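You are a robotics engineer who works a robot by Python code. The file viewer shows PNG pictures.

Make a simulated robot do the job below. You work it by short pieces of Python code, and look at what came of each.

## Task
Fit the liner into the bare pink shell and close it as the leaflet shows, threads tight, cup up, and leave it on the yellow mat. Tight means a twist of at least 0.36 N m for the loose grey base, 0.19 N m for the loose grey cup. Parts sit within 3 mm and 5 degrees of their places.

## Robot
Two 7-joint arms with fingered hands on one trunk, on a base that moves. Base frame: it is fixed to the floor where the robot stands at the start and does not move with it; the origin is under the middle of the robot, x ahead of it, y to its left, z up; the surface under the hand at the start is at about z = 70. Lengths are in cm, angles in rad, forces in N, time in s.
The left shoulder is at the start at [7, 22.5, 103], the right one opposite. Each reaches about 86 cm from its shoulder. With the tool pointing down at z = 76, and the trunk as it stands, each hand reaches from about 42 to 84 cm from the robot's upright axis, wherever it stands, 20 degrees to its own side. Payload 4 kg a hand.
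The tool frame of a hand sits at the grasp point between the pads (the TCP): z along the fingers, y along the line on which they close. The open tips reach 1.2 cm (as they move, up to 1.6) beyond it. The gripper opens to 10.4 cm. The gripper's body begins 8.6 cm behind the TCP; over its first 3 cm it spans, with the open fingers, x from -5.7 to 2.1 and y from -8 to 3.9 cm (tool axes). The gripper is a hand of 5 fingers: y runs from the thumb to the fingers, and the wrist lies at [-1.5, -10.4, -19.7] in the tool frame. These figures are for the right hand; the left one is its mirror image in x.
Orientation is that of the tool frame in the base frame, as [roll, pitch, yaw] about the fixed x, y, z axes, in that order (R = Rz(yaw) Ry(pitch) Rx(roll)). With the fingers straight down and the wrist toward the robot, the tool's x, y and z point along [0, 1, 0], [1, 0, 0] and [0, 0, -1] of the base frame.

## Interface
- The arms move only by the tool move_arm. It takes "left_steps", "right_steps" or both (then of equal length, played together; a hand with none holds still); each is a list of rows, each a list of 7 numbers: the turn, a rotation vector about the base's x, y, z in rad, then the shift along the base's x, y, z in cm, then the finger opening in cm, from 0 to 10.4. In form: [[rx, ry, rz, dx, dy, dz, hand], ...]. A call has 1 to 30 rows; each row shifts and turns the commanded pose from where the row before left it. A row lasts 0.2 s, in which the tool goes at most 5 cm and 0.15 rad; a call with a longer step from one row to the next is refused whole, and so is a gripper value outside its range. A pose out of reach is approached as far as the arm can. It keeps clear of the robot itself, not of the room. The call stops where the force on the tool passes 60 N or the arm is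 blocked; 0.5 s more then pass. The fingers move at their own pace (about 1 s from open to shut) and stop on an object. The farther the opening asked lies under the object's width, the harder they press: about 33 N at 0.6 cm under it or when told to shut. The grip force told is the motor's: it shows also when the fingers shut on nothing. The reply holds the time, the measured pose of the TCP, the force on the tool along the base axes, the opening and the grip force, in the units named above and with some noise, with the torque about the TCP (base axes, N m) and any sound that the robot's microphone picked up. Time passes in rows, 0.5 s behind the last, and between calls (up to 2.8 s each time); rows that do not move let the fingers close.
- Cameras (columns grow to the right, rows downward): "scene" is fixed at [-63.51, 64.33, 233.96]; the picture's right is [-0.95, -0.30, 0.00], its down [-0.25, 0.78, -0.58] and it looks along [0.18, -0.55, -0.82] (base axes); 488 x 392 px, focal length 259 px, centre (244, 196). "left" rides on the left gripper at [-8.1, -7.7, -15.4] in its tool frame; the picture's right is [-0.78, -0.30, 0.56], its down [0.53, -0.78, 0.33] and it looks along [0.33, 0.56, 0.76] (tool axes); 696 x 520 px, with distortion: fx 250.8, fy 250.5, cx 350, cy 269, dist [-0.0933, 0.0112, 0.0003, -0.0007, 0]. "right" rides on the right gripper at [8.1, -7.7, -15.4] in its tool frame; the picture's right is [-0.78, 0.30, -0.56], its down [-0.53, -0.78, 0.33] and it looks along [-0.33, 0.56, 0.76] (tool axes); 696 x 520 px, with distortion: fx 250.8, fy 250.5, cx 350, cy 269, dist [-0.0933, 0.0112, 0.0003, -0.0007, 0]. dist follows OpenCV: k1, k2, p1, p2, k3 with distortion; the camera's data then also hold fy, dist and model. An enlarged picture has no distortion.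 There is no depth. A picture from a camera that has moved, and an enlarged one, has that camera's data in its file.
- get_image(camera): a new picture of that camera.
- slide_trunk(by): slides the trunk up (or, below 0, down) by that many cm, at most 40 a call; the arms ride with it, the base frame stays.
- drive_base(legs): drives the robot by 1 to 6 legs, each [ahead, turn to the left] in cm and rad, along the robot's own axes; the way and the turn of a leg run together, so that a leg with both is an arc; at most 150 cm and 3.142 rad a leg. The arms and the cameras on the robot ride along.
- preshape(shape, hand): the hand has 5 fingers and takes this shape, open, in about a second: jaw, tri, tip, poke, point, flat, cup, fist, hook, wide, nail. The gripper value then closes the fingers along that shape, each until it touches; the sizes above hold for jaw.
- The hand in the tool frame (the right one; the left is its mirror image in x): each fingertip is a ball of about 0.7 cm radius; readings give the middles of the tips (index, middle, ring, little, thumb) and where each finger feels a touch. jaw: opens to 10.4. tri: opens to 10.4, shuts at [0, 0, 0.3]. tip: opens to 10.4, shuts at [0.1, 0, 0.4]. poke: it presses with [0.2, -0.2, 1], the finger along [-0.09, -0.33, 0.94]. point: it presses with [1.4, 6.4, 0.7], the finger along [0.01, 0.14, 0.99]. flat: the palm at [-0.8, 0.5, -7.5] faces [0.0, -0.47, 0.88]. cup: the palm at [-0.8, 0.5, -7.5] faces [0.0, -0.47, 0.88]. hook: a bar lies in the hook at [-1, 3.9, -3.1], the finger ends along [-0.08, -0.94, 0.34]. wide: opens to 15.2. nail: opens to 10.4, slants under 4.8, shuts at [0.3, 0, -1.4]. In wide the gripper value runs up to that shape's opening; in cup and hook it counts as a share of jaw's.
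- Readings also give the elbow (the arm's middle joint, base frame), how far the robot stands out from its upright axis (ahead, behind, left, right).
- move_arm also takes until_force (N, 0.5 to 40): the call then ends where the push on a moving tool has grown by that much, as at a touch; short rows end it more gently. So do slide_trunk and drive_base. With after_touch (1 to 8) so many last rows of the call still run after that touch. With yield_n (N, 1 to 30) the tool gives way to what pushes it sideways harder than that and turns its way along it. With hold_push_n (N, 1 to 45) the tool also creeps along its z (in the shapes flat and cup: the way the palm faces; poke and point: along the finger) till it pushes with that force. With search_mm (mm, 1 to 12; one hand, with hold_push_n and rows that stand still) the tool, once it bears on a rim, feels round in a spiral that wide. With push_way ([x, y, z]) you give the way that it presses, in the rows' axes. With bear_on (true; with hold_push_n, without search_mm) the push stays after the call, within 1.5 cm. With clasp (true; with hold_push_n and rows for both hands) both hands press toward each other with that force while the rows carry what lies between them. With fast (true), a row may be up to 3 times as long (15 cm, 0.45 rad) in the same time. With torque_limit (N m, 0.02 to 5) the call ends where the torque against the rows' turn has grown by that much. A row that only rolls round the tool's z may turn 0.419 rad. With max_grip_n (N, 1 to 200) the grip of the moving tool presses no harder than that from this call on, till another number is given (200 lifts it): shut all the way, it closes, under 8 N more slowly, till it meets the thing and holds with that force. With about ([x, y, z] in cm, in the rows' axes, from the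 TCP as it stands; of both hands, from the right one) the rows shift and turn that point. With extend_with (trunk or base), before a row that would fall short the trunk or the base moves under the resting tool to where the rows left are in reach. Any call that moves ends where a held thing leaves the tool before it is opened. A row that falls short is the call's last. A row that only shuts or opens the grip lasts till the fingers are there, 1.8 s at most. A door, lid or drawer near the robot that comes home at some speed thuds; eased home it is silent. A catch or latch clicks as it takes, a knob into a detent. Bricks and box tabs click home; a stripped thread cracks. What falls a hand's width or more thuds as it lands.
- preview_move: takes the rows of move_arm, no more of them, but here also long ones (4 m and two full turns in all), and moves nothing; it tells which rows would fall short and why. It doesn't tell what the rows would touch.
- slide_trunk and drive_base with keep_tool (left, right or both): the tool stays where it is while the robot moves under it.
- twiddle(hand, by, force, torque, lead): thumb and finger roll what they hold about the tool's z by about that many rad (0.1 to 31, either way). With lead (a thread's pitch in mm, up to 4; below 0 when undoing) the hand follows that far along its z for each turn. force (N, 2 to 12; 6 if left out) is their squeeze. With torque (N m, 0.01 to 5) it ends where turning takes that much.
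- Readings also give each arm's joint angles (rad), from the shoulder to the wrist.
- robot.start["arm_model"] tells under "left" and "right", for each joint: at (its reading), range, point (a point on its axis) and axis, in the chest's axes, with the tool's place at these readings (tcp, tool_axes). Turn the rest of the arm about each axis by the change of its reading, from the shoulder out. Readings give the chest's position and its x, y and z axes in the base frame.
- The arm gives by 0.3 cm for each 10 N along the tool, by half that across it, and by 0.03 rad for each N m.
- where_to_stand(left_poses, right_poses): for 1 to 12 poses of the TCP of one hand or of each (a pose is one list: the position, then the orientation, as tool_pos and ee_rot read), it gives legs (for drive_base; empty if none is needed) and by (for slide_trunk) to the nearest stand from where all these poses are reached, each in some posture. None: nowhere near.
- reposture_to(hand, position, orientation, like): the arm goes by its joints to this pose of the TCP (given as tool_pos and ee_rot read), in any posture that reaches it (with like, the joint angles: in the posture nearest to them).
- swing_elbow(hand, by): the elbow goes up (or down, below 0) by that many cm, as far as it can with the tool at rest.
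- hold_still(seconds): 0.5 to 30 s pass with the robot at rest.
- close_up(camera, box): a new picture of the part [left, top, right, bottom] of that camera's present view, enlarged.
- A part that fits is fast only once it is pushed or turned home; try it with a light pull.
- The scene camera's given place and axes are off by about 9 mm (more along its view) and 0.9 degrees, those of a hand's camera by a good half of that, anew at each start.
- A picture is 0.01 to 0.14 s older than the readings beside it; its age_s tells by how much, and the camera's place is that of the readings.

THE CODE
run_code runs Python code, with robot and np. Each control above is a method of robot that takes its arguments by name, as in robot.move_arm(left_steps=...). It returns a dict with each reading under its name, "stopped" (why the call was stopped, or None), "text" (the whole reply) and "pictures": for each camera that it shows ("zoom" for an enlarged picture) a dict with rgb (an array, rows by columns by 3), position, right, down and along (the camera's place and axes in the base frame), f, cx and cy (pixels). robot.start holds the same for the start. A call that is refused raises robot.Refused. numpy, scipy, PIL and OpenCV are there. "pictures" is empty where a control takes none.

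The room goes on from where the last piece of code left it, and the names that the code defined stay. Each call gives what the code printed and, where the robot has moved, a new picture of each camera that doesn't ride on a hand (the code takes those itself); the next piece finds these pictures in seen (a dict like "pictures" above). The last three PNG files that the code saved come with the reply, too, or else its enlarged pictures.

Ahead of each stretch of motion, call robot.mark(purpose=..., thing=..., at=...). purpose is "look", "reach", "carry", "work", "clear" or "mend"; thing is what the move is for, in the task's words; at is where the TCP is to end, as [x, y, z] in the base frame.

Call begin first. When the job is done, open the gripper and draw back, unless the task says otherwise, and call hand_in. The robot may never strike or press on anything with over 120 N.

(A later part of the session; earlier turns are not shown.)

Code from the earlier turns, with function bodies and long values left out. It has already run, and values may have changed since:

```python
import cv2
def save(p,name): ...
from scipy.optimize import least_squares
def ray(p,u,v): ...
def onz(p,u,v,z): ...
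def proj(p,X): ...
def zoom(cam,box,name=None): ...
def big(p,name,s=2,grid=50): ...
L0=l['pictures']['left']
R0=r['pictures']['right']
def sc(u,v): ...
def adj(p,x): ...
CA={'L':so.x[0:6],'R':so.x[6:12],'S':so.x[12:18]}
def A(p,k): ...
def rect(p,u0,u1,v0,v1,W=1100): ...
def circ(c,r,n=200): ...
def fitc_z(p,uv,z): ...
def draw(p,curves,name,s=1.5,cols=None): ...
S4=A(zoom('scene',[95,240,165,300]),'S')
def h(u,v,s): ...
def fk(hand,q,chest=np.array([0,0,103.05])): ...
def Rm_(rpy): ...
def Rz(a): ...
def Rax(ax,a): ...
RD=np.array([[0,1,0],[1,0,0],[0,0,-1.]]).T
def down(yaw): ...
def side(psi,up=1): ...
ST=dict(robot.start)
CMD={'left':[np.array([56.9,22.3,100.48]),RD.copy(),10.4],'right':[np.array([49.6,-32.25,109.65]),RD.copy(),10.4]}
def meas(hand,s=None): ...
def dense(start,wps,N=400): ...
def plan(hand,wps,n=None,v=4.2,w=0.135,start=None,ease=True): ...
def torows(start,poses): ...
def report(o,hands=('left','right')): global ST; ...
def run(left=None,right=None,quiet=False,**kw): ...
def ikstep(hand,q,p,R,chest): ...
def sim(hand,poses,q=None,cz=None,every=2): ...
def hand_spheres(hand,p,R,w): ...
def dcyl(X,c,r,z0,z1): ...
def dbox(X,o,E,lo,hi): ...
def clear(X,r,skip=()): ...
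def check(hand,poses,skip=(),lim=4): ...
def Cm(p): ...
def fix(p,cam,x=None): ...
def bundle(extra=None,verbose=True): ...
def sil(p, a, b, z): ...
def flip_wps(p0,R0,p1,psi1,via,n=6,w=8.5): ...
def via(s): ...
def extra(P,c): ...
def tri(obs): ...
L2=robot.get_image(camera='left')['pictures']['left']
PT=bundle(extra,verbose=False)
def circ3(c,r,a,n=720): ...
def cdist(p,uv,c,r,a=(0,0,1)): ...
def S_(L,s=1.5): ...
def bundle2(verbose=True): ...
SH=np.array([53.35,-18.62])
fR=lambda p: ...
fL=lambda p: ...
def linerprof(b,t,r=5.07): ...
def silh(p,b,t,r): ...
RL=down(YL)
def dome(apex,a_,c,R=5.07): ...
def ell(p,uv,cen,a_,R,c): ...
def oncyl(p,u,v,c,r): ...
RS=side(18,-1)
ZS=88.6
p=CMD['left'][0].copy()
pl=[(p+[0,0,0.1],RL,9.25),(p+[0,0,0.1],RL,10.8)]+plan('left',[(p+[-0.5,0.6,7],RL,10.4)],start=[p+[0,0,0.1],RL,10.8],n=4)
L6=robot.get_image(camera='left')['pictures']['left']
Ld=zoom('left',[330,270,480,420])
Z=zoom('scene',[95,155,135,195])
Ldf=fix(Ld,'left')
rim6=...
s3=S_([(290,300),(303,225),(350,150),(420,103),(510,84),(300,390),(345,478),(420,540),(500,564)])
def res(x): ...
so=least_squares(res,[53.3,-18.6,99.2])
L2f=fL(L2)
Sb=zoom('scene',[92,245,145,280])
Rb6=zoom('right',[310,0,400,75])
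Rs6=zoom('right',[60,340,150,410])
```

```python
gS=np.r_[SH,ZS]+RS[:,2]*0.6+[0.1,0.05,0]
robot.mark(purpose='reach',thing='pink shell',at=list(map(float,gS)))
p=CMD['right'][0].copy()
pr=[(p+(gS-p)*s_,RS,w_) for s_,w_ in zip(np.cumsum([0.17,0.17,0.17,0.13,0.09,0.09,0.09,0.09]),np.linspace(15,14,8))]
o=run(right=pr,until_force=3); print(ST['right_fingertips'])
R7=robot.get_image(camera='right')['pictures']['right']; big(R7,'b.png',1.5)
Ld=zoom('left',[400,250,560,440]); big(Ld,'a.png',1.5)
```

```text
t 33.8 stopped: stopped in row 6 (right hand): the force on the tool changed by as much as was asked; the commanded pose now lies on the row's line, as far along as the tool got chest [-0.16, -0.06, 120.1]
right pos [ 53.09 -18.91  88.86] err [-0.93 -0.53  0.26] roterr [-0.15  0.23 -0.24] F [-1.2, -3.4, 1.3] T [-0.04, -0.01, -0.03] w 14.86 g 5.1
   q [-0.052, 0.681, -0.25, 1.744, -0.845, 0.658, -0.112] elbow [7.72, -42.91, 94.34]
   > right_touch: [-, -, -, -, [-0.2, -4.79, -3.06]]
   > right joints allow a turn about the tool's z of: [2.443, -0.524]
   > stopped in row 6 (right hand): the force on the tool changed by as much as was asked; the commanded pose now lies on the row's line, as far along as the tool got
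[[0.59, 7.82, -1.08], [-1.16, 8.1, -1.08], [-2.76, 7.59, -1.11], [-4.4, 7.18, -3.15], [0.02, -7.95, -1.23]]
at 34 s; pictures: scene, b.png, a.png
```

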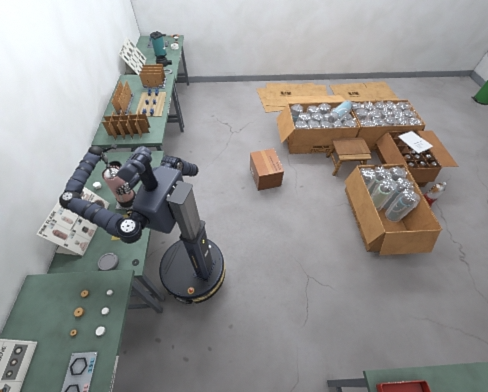

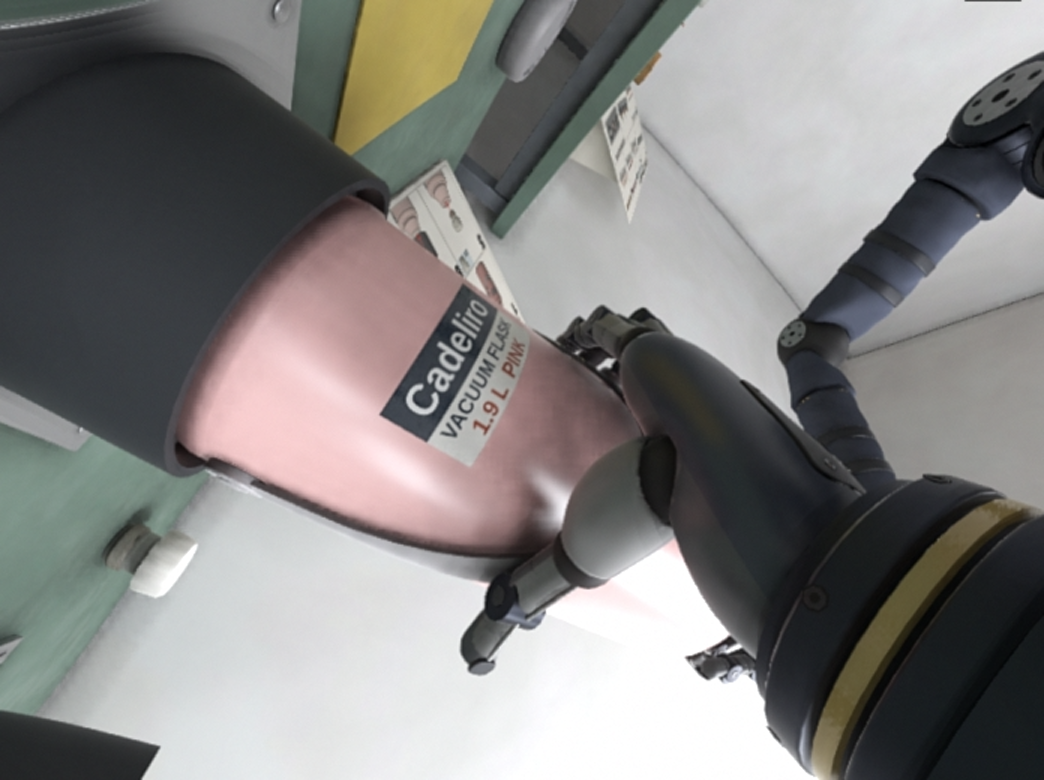

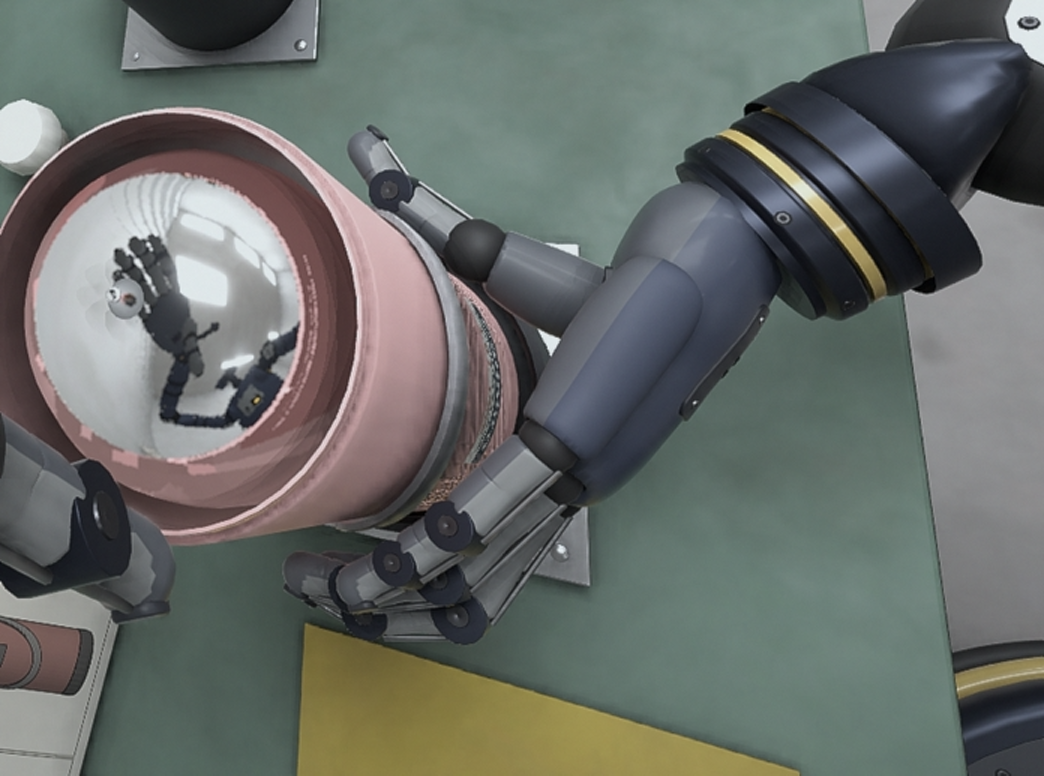

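```python
CMD['right'][0]=np.array([53.25,-18.8,88.7]); CMD['right'][1]=RS
gS=CMD['right'][0]-RS[:,1]*0.55+RS[:,2]*0.08
o=run(right=[(gS,RS,14.5),(gS,RS,9.0),(gS,RS,9.0),(gS,RS,9.0),(gS,RS,9.0)],max_grip_n=35); print(ST['right_fingertips'])
R7=robot.get_image(camera='right')['pictures']['right']; big(R7,'b.png',1.5)
Ld=zoom('left',[340,250,540,440]); big(Ld,'a.png',1.5)
```

```text
t 37.1 stopped: None chest [-0.2, 0.13, 120.27]
right pos [ 52.99 -19.13  88.82] err [-0.51  0.17  0.12] roterr [-0.39 -0.05  0.33] F [-2.8, 0.4, 3.0] T [-0.2, -0.04, 0.15] w 12.31 g 32.6
   q [-0.045, 0.686, -0.248, 1.733, -0.84, 0.674, -0.113] elbow [8.05, -43.26, 94.31]
   > left_mean force: [-0.18, 0.05, 0.09]
   > right_mean force: [-3.04, 1.14, 2.41]
   > right_touch: [[0.74, 6.25, -1.55], [-1.06, 6.21, 0.14], [-2.74, 6.04, -0.23], [-4.32, 5.31, -2.44], [0.05, -5.53, -1.35]]
   > right joints allow a turn about the tool's z of: [2.618, -0.524]
[[0.56, 6.73, -0.43], [-1.16, 6.55, -0.18], [-2.69, 6.48, -0.3], [-4.29, 6.07, -2.23], [-0.07, -6.12, -0.15]]
at 37 s; pictures: scene, b.png, a.png
```

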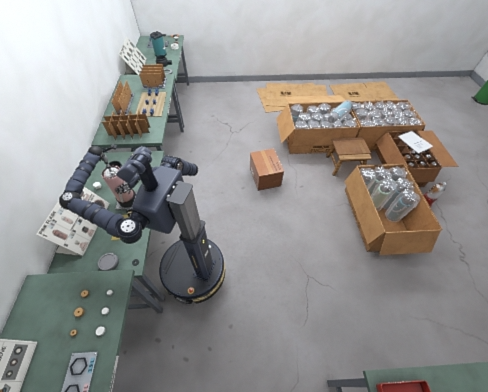

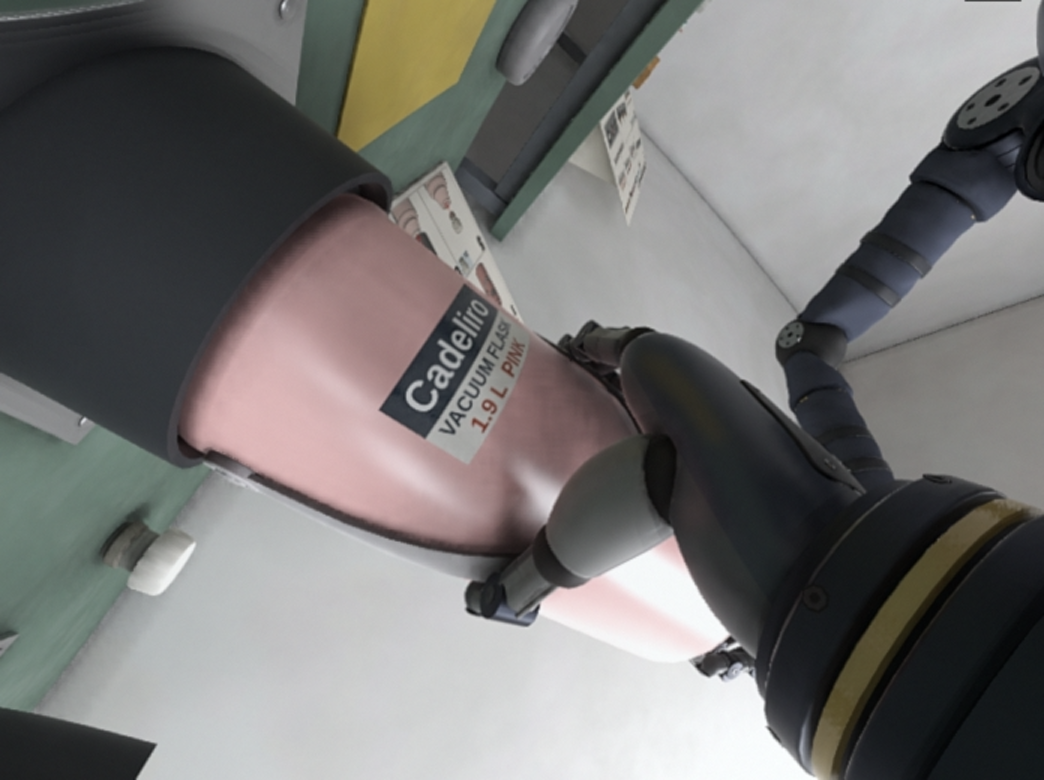

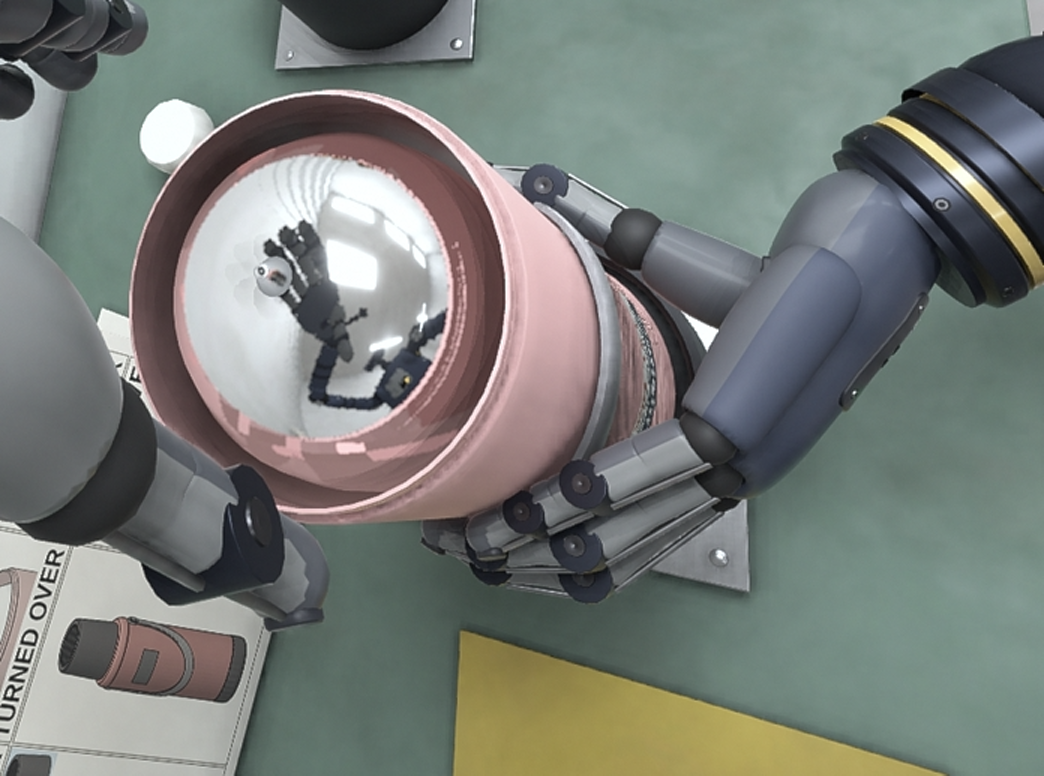

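```python
Ldf=fix(Ld,'left')
def edgefit(p,c,r,z,ang,search=0.25,kind='bright'):
    """snap a horizontal circle to the brightest thin line near it"""
    g=cv2.GaussianBlur(np.asarray(p['rgb']).astype('float32').mean(2),(0,0),0.7); uv=[]
    for a_ in np.radians(ang):
        rr=np.linspace(r-search,r+search,61); X=np.c_[c[0]+rr*np.cos(a_),c[1]+rr*np.sin(a_),np.full(61,z)]; q=proj(p,X).astype('float32')
        v=cv2.remap(g,q[:,0][None],q[:,1][None],cv2.INTER_LINEAR)[0]
        k=np.argmax(np.gradient(v)) if kind=='bright' else np.argmin(np.gradient(v))
        uv.append(q[k])
    return uv
rim7=S_([(133,320),(147,235),(180,170),(240,118),(320,95),(390,105),(450,150),(492,220),(505,300),(492,380),(450,455),(390,498),(320,510)])
print('rim now',fitc_z(Ldf,rim7,102.25),'pip base',onz(Ldf,*sc(273,276),103.75))
PAD=np.array([21.7,23.25]); YP=21; RP=down(YP)
CMD['left'][2]=10.4
prePad=np.r_[PAD,77.0]-RP[:,0]*0.15
pl=plan('left',[(np.array([42,-2,107.]),down(-20),9),(np.array([27,17,92.]),down(8),7),(np.r_[prePad[:2]+[0.5,-0.7],81],RP,6),(prePad,RP,6.0)]); check('left',pl); q=sim('left',pl,every=2)
print(robot.preview_move(left_steps=torows(CMD['left'],pl))['text'])
```

```text
rim now (array([ 53.87, -18.79]), np.float64(5.593271199306947), np.float64(0.05133218478980693)) pip base [ 53.92 -18.85 103.75]
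left 18 rows; clearance {}
0 tcp [ 52.03 -17.1  110.11] q [ 1.79  0.01 -1.54  1.46  1.3  -1.2   0.91] elb [ 39.17  20.83 127.67] wr [ 44.53  -9.69 129.83] e 0.000
2 tcp [ 48.02 -10.8  109.33] q [ 1.82  0.19 -1.56  1.79  1.24 -1.29  1.17] elb [ 38.73  26.74 128.47] wr [ 39.71  -4.29 129.05] e 0.000
4 tcp [ 43.57  -4.21 107.68] q [ 1.84  0.35 -1.58  2.09  1.19 -1.39  1.41] elb [ 37.52  32.08 128.57] wr [ 34.51   1.19 127.4 ] e 0.000
6 tcp [ 39.     2.05 105.29] q [ 1.83  0.49 -1.62  2.36  1.14 -1.5   1.66] elb [ 36.02  36.32 127.98] wr [ 29.28   6.15 125.01] e 0.000
8 tcp [ 34.59   7.75 101.55] q [ 1.78  0.6  -1.71  2.51  1.03 -1.61  1.9 ] elb [ 34.75  39.51 126.01] wr [ 26.9    9.8  121.53] e 0.129
10 tcp [30.43 12.9  96.85] q [ 1.68  0.74 -1.91  2.51  0.79 -1.73  2.08] elb [ 32.55  43.36 122.43] wr [ 28.26  13.43 115.33] e 0.441
12 tcp [26.59 17.47 91.35] q [ 1.51  0.86 -2.25  2.51  0.34 -1.86  2.21] elb [ 29.46  46.61 117.65] wr [ 24.93  18.42 105.42] e 0.605
14 tcp [23.36 21.1  84.86] q [ 1.21  0.89 -2.45  2.51 -0.06 -1.9   2.31] elb [ 26.72  47.43 111.2 ] wr [16.62 20.83 98.74] e 0.390
16 tcp [21.88 22.92 78.4 ] q [ 1.03  0.87 -2.48  2.51 -0.19 -1.82  2.43] elb [ 25.18  46.93 107.43] wr [11.94 20.76 97.21] e 0.052
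17 tcp [21.75 23.11 77.  ] q [ 1.    0.86 -2.48  2.5  -0.21 -1.8   2.44] elb [ 25.02  46.79 106.93] wr [11.47 20.77 96.72] e 0.000
left hand would fall short: row 9, 10, 11, 12, 13, 14, 15, 16, 17 (row 9: joint 4 at its end (1 is at the shoulder); short by 3.4 cm and 0.052 rad; another posture of the arm reaches the last pose; with extend_with the robot looks for a place from which the rows are in reach)
left fingertips at the last pose, as now bent (base frame): [[27.3, 24.7, 76.8], [26.8, 26.4, 76.7], [26.2, 27.9, 77.1], [25.2, 29.2, 79.0], [16.0, 21.0, 76.9]]
at 37 s; pictures: scene
```

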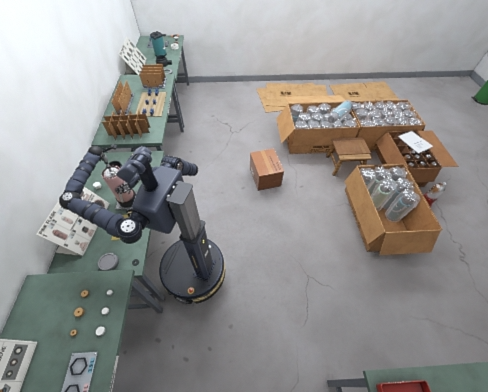

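```python
prePad=np.r_[PAD,75.0]-RP[:,0]*0.15
pl=plan('left',[(np.array([48,-8,107.]),down(-28),9),(np.array([42.5,4,92.]),down(-8),7.5),(np.array([33,14,80.]),down(12),6.5),(np.array([25.5,20,76.]),RP,6),(prePad,RP,6.0)]); check('left',pl); q=sim('left',pl,every=3)
RS2=Rax([0.25,1,0],-0.8)@RS; gS2=gS+[-0.42,0.12,0.05]
pr=plan('right',[(gS2,RS2,9.0)],n=4)
for l_ in pl[:9]:
    X,rr=hand_spheres('left',*l_); XR,rR=hand_spheres('right',gS,RS,12.2)
    print('L-liner %.1f'%(dcyl(X,SH,6.1,70,104.3)-rr).min(),'L-R %.1f'%(np.linalg.norm(X[:,None]-XR[None],axis=2)-rr[:,None]-rR[None]).min(),end=' | ')
print(robot.preview_move(left_steps=torows(CMD['left'],pl))['text'])
```

```text
left 18 rows; clearance {'table': (3.9, 17)}
0 tcp [ 52.23 -17.01 109.97] q [ 1.79  0.01 -1.54  1.46  1.3  -1.19  0.9 ] elb [ 39.2   20.91 127.54] wr [ 44.74  -9.58 129.69] e 0.000
3 tcp [ 47.59  -7.11 106.47] q [ 1.79  0.29 -1.61  1.91  1.17 -1.29  1.25] elb [ 38.45  29.97 127.15] wr [ 38.95  -1.07 126.19] e 0.000
6 tcp [44.51  0.25 97.43] q [ 1.66  0.44 -1.77  2.17  0.89 -1.37  1.6 ] elb [ 37.59  34.79 122.65] wr [ 34.79   4.36 117.15] e 0.000
9 tcp [40.3   6.92 88.25] q [ 1.47  0.55 -1.96  2.32  0.57 -1.5   1.9 ] elb [ 35.9   38.08 116.52] wr [ 29.92   8.83 107.97] e 0.000
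12 tcp [33.63 13.43 80.5 ] q [ 1.23  0.64 -2.15  2.38  0.25 -1.66  2.19] elb [ 32.57  40.81 110.11] wr [ 23.09  12.93 100.23] e 0.000
15 tcp [24.96 20.44 75.82] q [ 1.    0.78 -2.35  2.42 -0.07 -1.77  2.41] elb [ 26.84  44.72 105.95] wr [14.67 18.1  95.54] e 0.000
17 tcp [21.75 23.11 75.  ] q [ 0.94  0.87 -2.43  2.43 -0.24 -1.76  2.42] elb [ 23.98  46.92 105.86] wr [11.47 20.77 94.72] e 0.000
L-liner 4.6 L-R 15.0 | L-liner 3.9 L-R 14.8 | L-liner 2.7 L-R 13.7 | L-liner 2.5 L-R 12.2 | L-liner 5.3 L-R 11.0 | L-liner 8.0 L-R 10.4 | L-liner 10.6 L-R 11.0 | L-liner 13.3 L-R 12.8 | L-liner 16.2 L-R 15.5 | every row is in reach
left fingertips at the last pose, as now bent (base frame): [[27.3, 24.7, 74.8], [26.8, 26.4, 74.7], [26.2, 27.9, 75.1], [25.3, 29.2, 77.0], [16.0, 21.0, 74.9]]
at 37 s; pictures: scene
```

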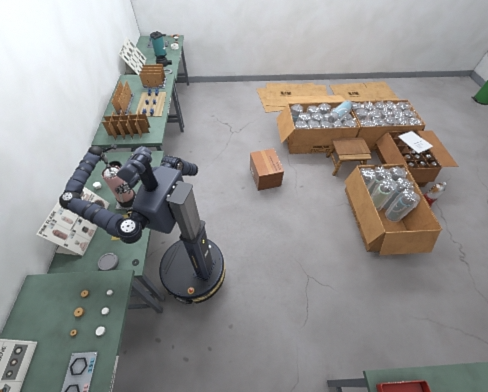

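```python
robot.mark(purpose='reach',thing='black pad',at=[21.75,23.1,71.6])
o=robot.preshape(shape='tri',hand='left')
o=run(left=pl,right=pr); print(ST['left_fingertips'])
L7=robot.get_image(camera='left')['pictures']['left']; big(L7,'a.png',1.5)
Lz=zoom('left',[300,260,440,410]); big(Lz,'b.png',1.5)
Z=zoom('scene',[95,155,135,195]); big(Z,'c.png',2)
```

```text
t 42.9 stopped: None chest [-0.22, 0.13, 120.32]
left pos [21.48 23.19 74.89] err [-0.27  0.08 -0.11] roterr [-0.11  0.12  0.15] F [0.3, 0.0, -0.1] T [-0.01, 0.03, 0.01] w 5.92 g 0.1
   q [0.66, 1.012, -2.115, 2.435, -0.339, -1.689, 2.213] elbow [17.71, 49.31, 104.61]
right pos [ 52.73 -19.01  88.88] err [-0.35  0.17  0.13] roterr [-0.54 -0.24  0.27] F [-2.3, -1.2, 3.7] T [-0.39, -0.17, 0.11] w 11.83 g 32.6
   q [-0.058, 0.675, -0.237, 1.733, -0.843, 0.681, -0.14] elbow [7.24, -42.67, 94.11]
   > right_touch: [[0.75, 6.34, -1.43], [-1.13, 6.22, 0.12], [-2.77, 6.08, -0.08], [-4.28, 5.4, -2.18], [0.11, -5.64, -1.42]]
   > left joints allow a turn about the tool's z of: [1.396, -0.524]
   > right joints allow a turn about the tool's z of: [2.618, -0.524]
[[-0.92, 3.8, 0.42], [0.92, 3.75, 0.34], [2.49, -0.77, -5.41], [3.67, -0.78, -6.14], [0.06, -3.71, 0.3]]
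at 43 s; pictures: scene, a.png, b.png, c.png
```

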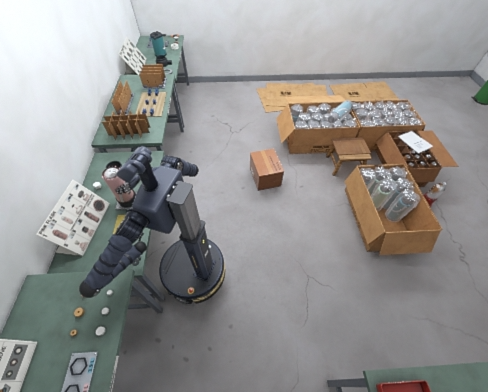

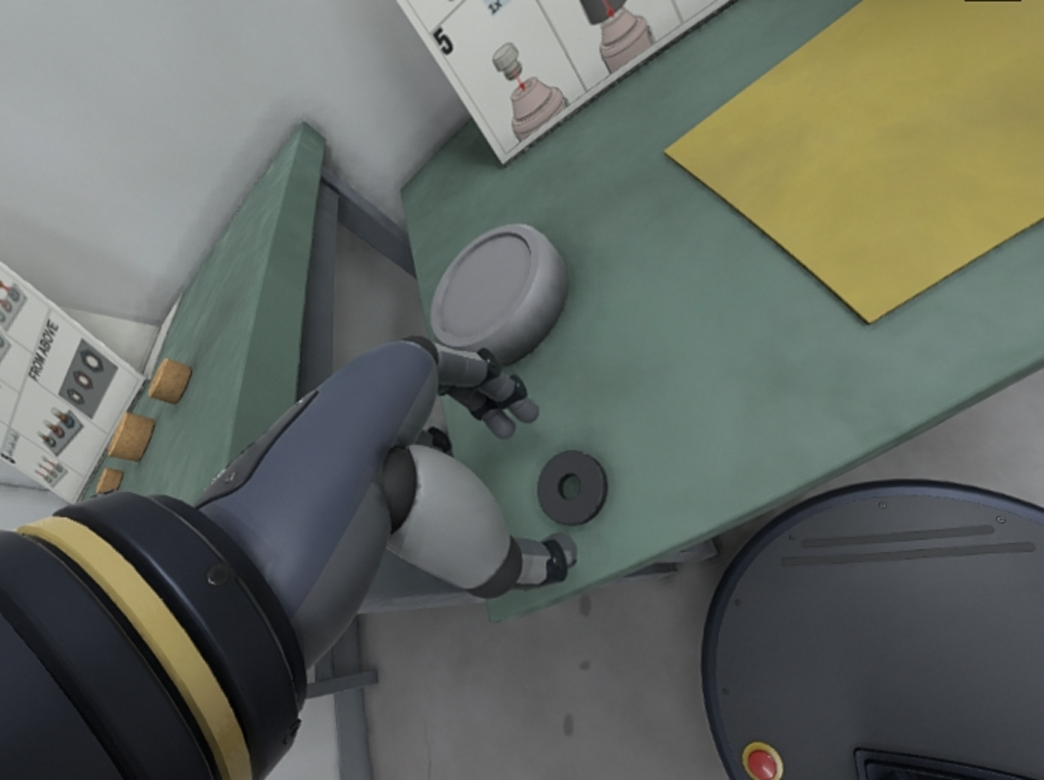

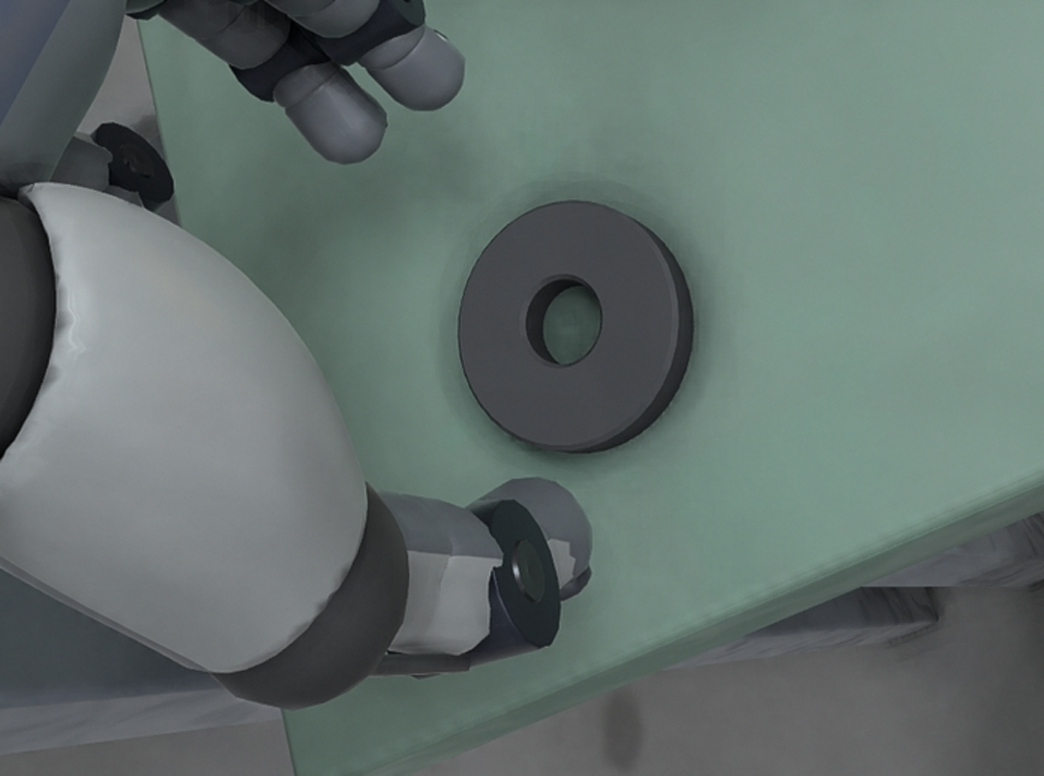

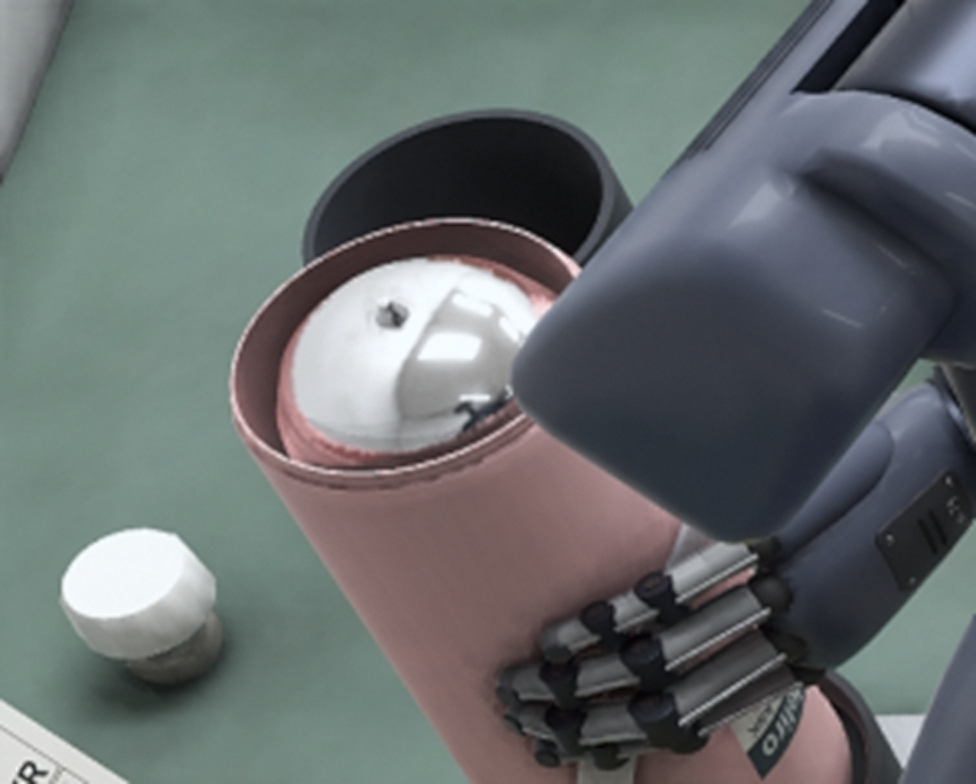

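```python
Lzf=fix(Lz,'left'); L7f=fix(L7,'left')
print('mat check',onz(L7f,*sc(665,152),70.13),PT['matFL'],onz(L7f,*sc(870,322),70.13))
padtop=S_([(459,330),(470,275),(505,226),(560,202),(610,206),(655,240),(678,305),(668,375),(632,425),(575,448),(520,438),(475,395)])
hole=S_([(526,325),(537,292),(565,279),(592,291),(602,322),(590,352),(563,366),(537,355)])
for z in(70.7,70.9): print(z,fitc_z(Lzf,padtop,z),fitc_z(Lzf,hole,z))
padbot=S_([(680,265),(694,320),(684,375),(650,422),(600,451)])
holebot=S_([(543,325),(552,300),(575,287),(548,350)])
c_,r_,_=fitc_z(Lzf,padtop,70.85)
for z in(70.0,70.1,70.2,70.3): print(z,[round(float(np.linalg.norm(onz(Lzf,u,v,z)[:2]-c_)),2) for u,v in padbot+holebot])
Sbf=fix(Sb,'scene'); print('scene pad',onz(Sbf,*h(800,387,2),70.85))
print('tips seen',proj(Lzf,meas('left')[0]+np.array(ST['left_fingertips'])[[0,1,4]]@meas('left')[1].T)*1.5)
Lb7=zoom('left',[275,135,395,255]); big(Lb7,'a.png',1.5)
```

```text
mat check [46.16 13.98 70.13] [46.34 14.   70.16] [27.67  6.96 70.13]
70.7 (array([21.74, 23.29]), np.float64(2.1854686141479145), np.float64(0.013755465646512538)) (array([21.71, 23.3 ]), np.float64(0.7617736037676641), np.float64(0.006012579903490881))
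70.9 (array([21.7 , 23.19]), np.float64(2.1634218294571816), np.float64(0.013616701910686679)) (array([21.67, 23.19]), np.float64(0.7540889092739701), np.float64(0.0059519256100779485))
70.0 [2.11, 2.08, 2.06, 2.05, 2.14, 0.88, 0.88, 0.78, 0.85]
70.1 [2.13, 2.12, 2.11, 2.09, 2.16, 0.82, 0.82, 0.75, 0.81]
70.2 [2.16, 2.16, 2.15, 2.12, 2.17, 0.76, 0.77, 0.72, 0.77]
70.3 [2.19, 2.2, 2.19, 2.16, 2.19, 0.71, 0.71, 0.69, 0.73]
scene pad [21.56 23.44 70.85]
tips seen [[426.96  69.16]
 [341.96 126.43]
 [530.29 540.78]]
at 43 s; pictures: a.png
```

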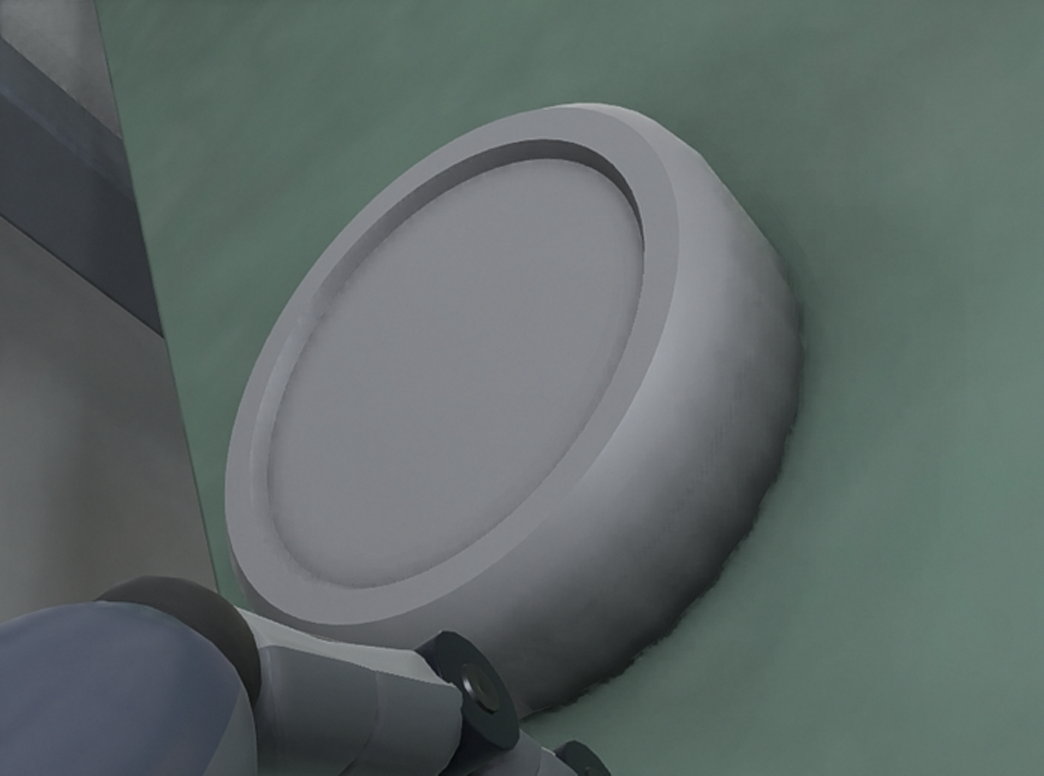

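```python
def toolpose(p,hand):
    sx=1 if hand=='right' else -1
    # the start picture and the start pose give the nominal mount
    P0=R0 if hand=='right' else L0; p0=np.array(robot.start[hand+'_tool_pos']); Rt0=Rm_(robot.start[hand+'_ee_rot'])
    Rt=Cm(p)@Cm(P0).T@Rt0
    return np.asarray(p['position'])-Rt@(Rt0.T@(np.asarray(P0['position'])-p0)),Rt
tp,Rt=toolpose(L7,'left'); print(tp,meas('left')[0],RD.T@(L0['position']-np.array(robot.start['left_tool_pos'])))
d=np.r_[np.array([21.7,23.22])-tp[:2],0]; print(d)
p=CMD['left'][0]+d
zs=list(74.5-0.5*np.arange(6))+list(71.75-0.2*np.arange(7))
pl=[(np.r_[p[:2],z],RP,5.8) for z in zs]
pl+=[(pl[-1][0]+[0,0,0.05],RP,3.0)]
o=run(left=pl,until_force=2,after_touch=1,max_grip_n=9); print(ST['left_fingertips'])
Lz=zoom('left',[290,250,430,400]); big(Lz,'b.png',1.5)
```

```text
[21.57 23.3  74.99] [21.48 23.19 74.89] [ -8.18  -7.75 -15.34]
[ 0.13 -0.08  0.  ]
t 46.9 stopped: None chest [-0.18, 0.12, 120.32]
left pos [21.79 23.16 71.27] err [-0.09  0.13  0.67] roterr [-0.21  0.08  0.15] F [0.4, 0.8, 1.6] T [0.02, 0.04, -0.01] w 3.76 g 4.3
   q [0.613, 0.97, -2.091, 2.309, -0.347, -1.621, 2.248] elbow [17.46, 48.32, 103.09]
   > left_touch: [[-0.54, 2.02, 0.53], [0.77, 2.15, 0.64], -, -, [-0.01, -1.94, 0.62]]
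   > right_touch: [[0.73, 6.3, -1.41], [-1.07, 6.16, 0.11], [-2.74, 5.99, 0.01], [-4.25, 5.34, -2.11], [0.16, -5.55, -1.39]]
   > left joints allow a turn about the tool's z of: [1.571, -0.873]
   > a touch in row 12; it went on from row 14
[[-0.77, 2.47, 0.47], [0.86, 2.52, 0.38], [2.5, -0.64, -5.84], [3.63, -0.78, -6.5], [-0.02, -2.48, 0.26]]
at 47 s; pictures: scene, b.png
```

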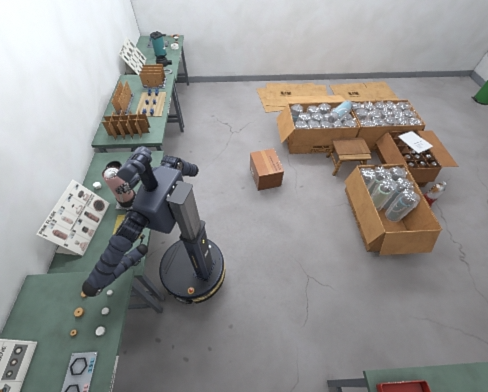

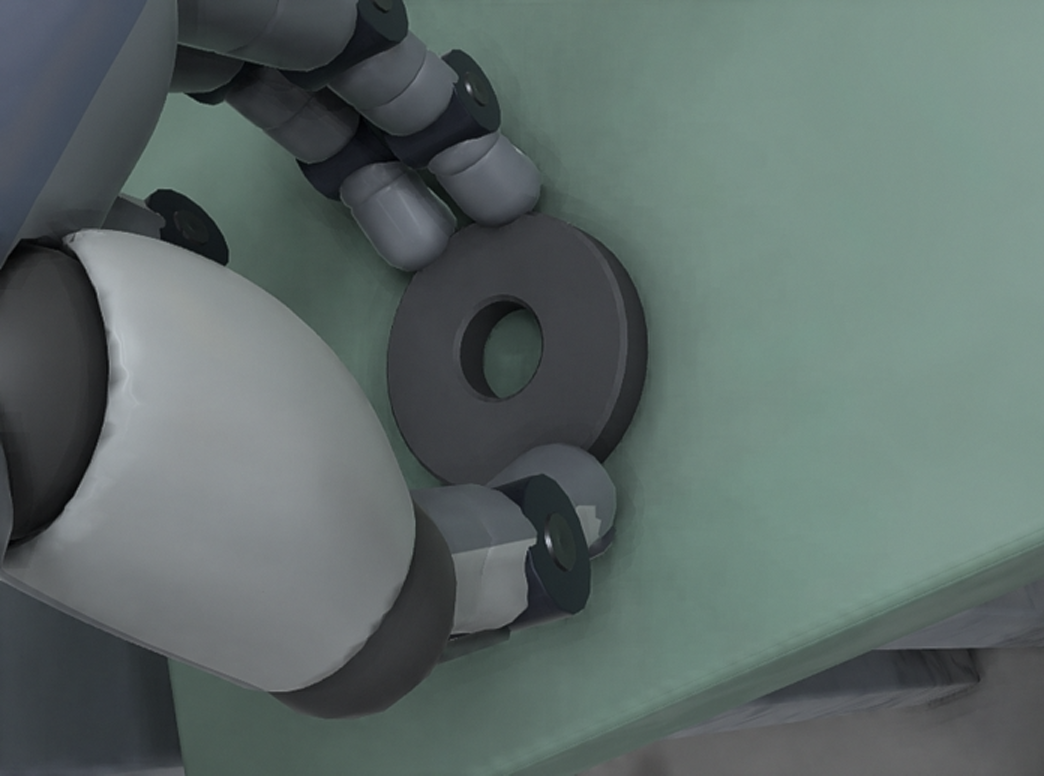

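```python
CMD['left'][0]=np.array([21.88,23.05,71.2])
robot.mark(purpose='carry',thing='black pad',at=[53.7,-18.7,104.6])
p=CMD['left'][0].copy()
o=run(left=[(p+[0,0,z],RP,3.0) for z in(0.4,1.2,2.0)]); print(ST['left_fingertips'])
Lz=zoom('left',[290,250,430,400]); big(Lz,'b.png',1.5)
```

```text
t 48.2 stopped: stopped in row 3 (left hand): the held thing left the tool; the commanded pose is now the measured one chest [0.0, -0.05, 120.29]
left pos [21.77 23.12 72.64] err [-0.11  0.07 -0.56] roterr [-0.13  0.17 -0.02] F [-0.4, -0.1, -0.5] T [0.0, 0.01, 0.01] w 2.92 g 0.1
   q [0.613, 0.991, -2.08, 2.354, -0.349, -1.641, 2.224] elbow [17.65, 49.07, 103.73]
   > right_touch: [[0.86, 6.33, -1.31], [-1.17, 6.15, 0.09], [-2.68, 6.0, -0.05], [-4.24, 5.27, -2.05], [0.16, -5.6, -1.45]]
   > left joints allow a turn about the tool's z of: [1.571, -0.873]
   > stopped in row 3 (left hand): the held thing left the tool; the commanded pose is now the measured one
[[-0.94, 2.22, 0.42], [0.83, 2.23, 0.36], [2.46, -0.7, -5.59], [3.76, -0.84, -6.15], [0.03, -2.33, 0.26]]
at 48 s; pictures: scene, b.png
```

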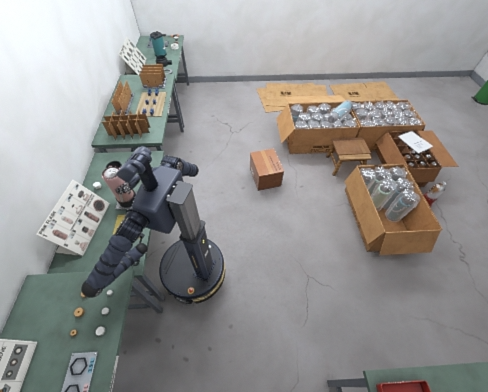

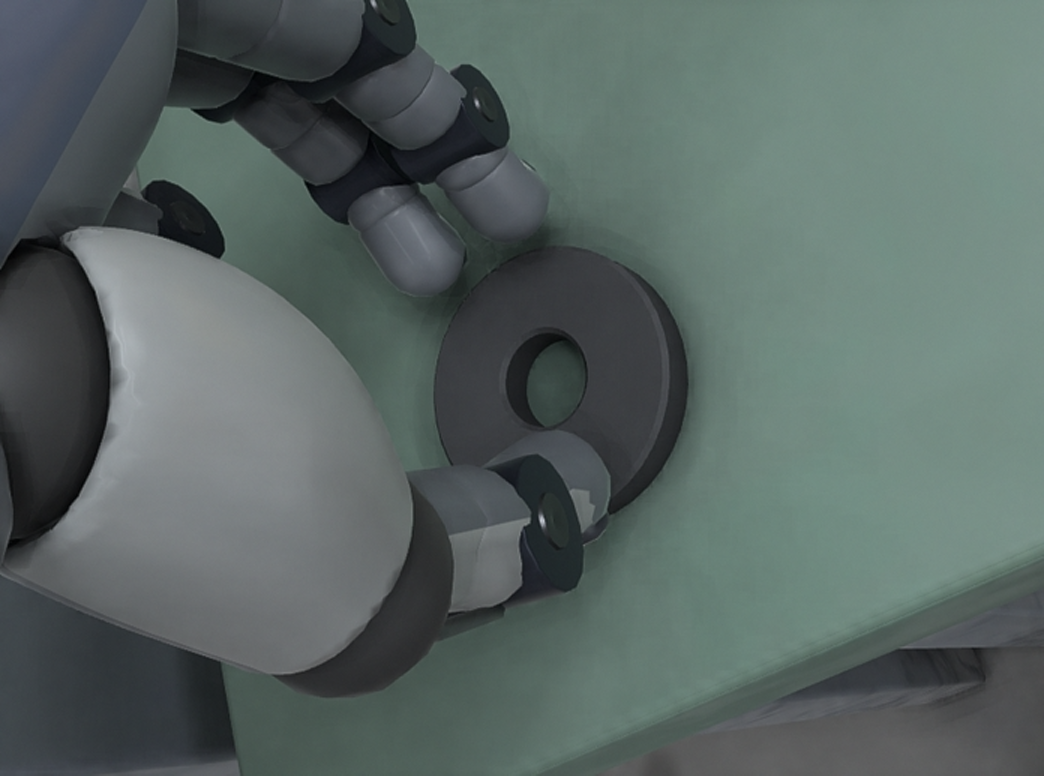

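```python
robot.mark(purpose='mend',thing='black pad',at=[21.8,23.1,71.0])
Lzf=fix(Lz,'left')
hole=S_([(505,378),(517,346),(548,332),(576,343),(587,374),(576,408),(545,428),(517,414)])
print(fitc_z(Lzf,hole,70.72), toolpose(Lz,'left')[0] if False else '')
o=robot.preshape(shape='nail',hand='left'); report(o,['left']); print(ST['left_fingertips'])
CMD['left'][0]=np.array([21.85,23.08,72.65]); CMD['left'][1]=RP
p=CMD['left'][0].copy()
o=run(left=[(p,RP,5.3)]); print(ST['left_fingertips'])
L8=robot.get_image(camera='left')['pictures']['left']
Lz=zoom('left',[290,250,430,400]); big(Lz,'b.png',1.5)
```

```text
(array([21.58, 23.37]), np.float64(0.7636930221431336), np.float64(0.013081302474238886)) 
t 49.1 stopped: None chest [0.0, -0.05, 120.29]
left pos [21.75 23.13 72.64] err [-0.02  0.01  0.  ] roterr [-0.05 -0.02  0.17] F [0.5, 0.5, -0.6] T [-0.01, 0.0, -0.01] w 9.63 g 0.1
   q [0.613, 0.991, -2.08, 2.354, -0.349, -1.641, 2.224] elbow [17.65, 49.07, 103.73]
   > right_touch: [[0.77, 6.31, -1.33], [-1.12, 6.12, 0.13], [-2.75, 6.02, 0.01], [-4.34, 5.22, -2.12], [0.13, -5.52, -1.36]]
[[-0.21, 5.81, 0.14], [0.87, -0.42, -4.39], [2.55, -0.65, -5.47], [3.76, -0.84, -6.15], [-0.03, -5.74, 0.19]]
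t 50.7 stopped: None chest [0.0, -0.05, 120.29]
left pos [21.75 23.13 72.63] err [-0.1   0.05 -0.02] roterr [-0.07  0.01 -0.08] F [-0.2, -0.3, 0.4] T [-0.05, -0.02, -0.01] w 5.44 g 0.0
   q [0.613, 0.991, -2.08, 2.354, -0.349, -1.641, 2.224] elbow [17.65, 49.07, 103.73]
   > left_mean force: [-0.23, -0.02, -0.02]
   > right_mean force: [-1.54, 0.95, -0.8]
   > right_touch: [[0.85, 6.29, -1.33], [-1.13, 6.17, 0.13], [-2.74, 5.95, -0.01], [-4.31, 5.27, -2.08], [0.06, -5.6, -1.37]]
   > left joints allow a turn about the tool's z of: [1.571, -0.873]
[[-0.08, 3.13, -1.0], [0.82, -0.41, -4.86], [2.43, -0.63, -5.64], [3.61, -0.76, -6.15], [0.04, -3.33, -1.04]]
at 51 s; pictures: scene, b.png
```

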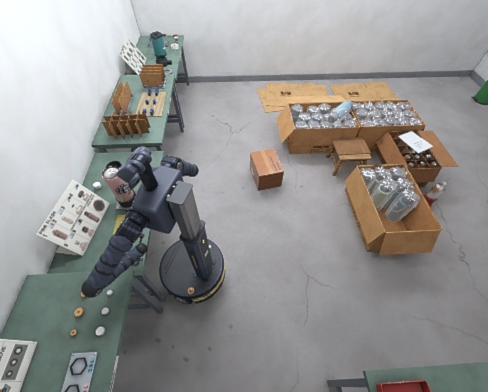

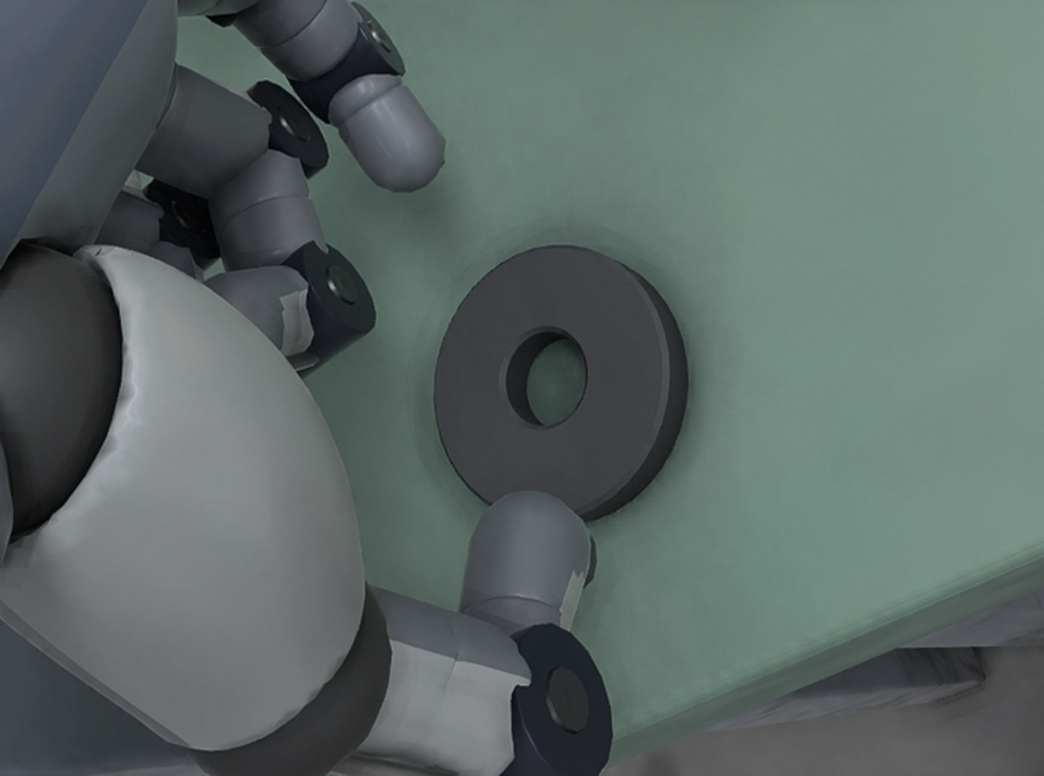

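```python
Lzf=fix(Lz,'left')
hole=S_([(505,378),(517,346),(548,332),(576,343),(587,374),(576,408),(545,428),(517,414)])
c_=fitc_z(Lzf,hole,70.72)[0]; tp,Rt=toolpose(L8,'left'); mid=tp+Rt@np.array([-0.02,-0.1,-1]); d=np.r_[c_-mid[:2],0]; print(c_,mid,d)
p=CMD['left'][0]+d
zs=[72.2,71.7,71.2,70.7,70.3]+list(70.1-0.2*np.arange(7)); ws=[5.3,5.3,5.3,4.95]+[4.95]*8
pl=[(np.r_[p[:2],z],RP,w_) for z,w_ in zip(zs,ws)]
o=run(left=pl,until_force=3); print(ST['left_fingertips'])
Lz=zoom('left',[270,240,410,390]); big(Lz,'a.png',1.5)
```

```text
[21.56 23.38] [21.75 23.27 73.67] [-0.19  0.12  0.  ]
t 53.3 stopped: stopped in row 11 (left hand): the force on the tool changed by as much as was asked; the commanded pose now lies on the row's line, as far along as the tool got chest [0.0, -0.06, 120.29]
left pos [21.67 23.27 69.6 ] err [0.01 0.07 0.7 ] roterr [-0.14  0.04  0.1 ] F [0.3, -0.1, 0.6] T [0.02, 0.04, 0.01] w 4.94 g 0.0
   q [0.571, 0.956, -2.068, 2.246, -0.363, -1.585, 2.26] elbow [17.2, 48.61, 102.54]
   > left_touch: [-, -, -, -, [0.24, -2.74, -0.52]]
   > right_touch: [[0.79, 6.3, -1.24], [-0.98, 6.08, 0.21], [-2.68, 6.0, 0.06], [-4.21, 5.35, -2.05], [0.08, -5.56, -1.41]]
   > left joints allow a turn about the tool's z of: [1.745, -1.047]
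   > stopped in row 11 (left hand): the force on the tool changed by as much as was asked; the commanded pose now lies on the row's line, as far along as the tool got
[[-0.06, 3.25, -1.27], [0.88, -0.42, -4.69], [2.43, -0.63, -5.64], [3.61, -0.76, -6.15], [-0.01, -3.37, -1.35]]
at 53 s; pictures: scene, a.png
```

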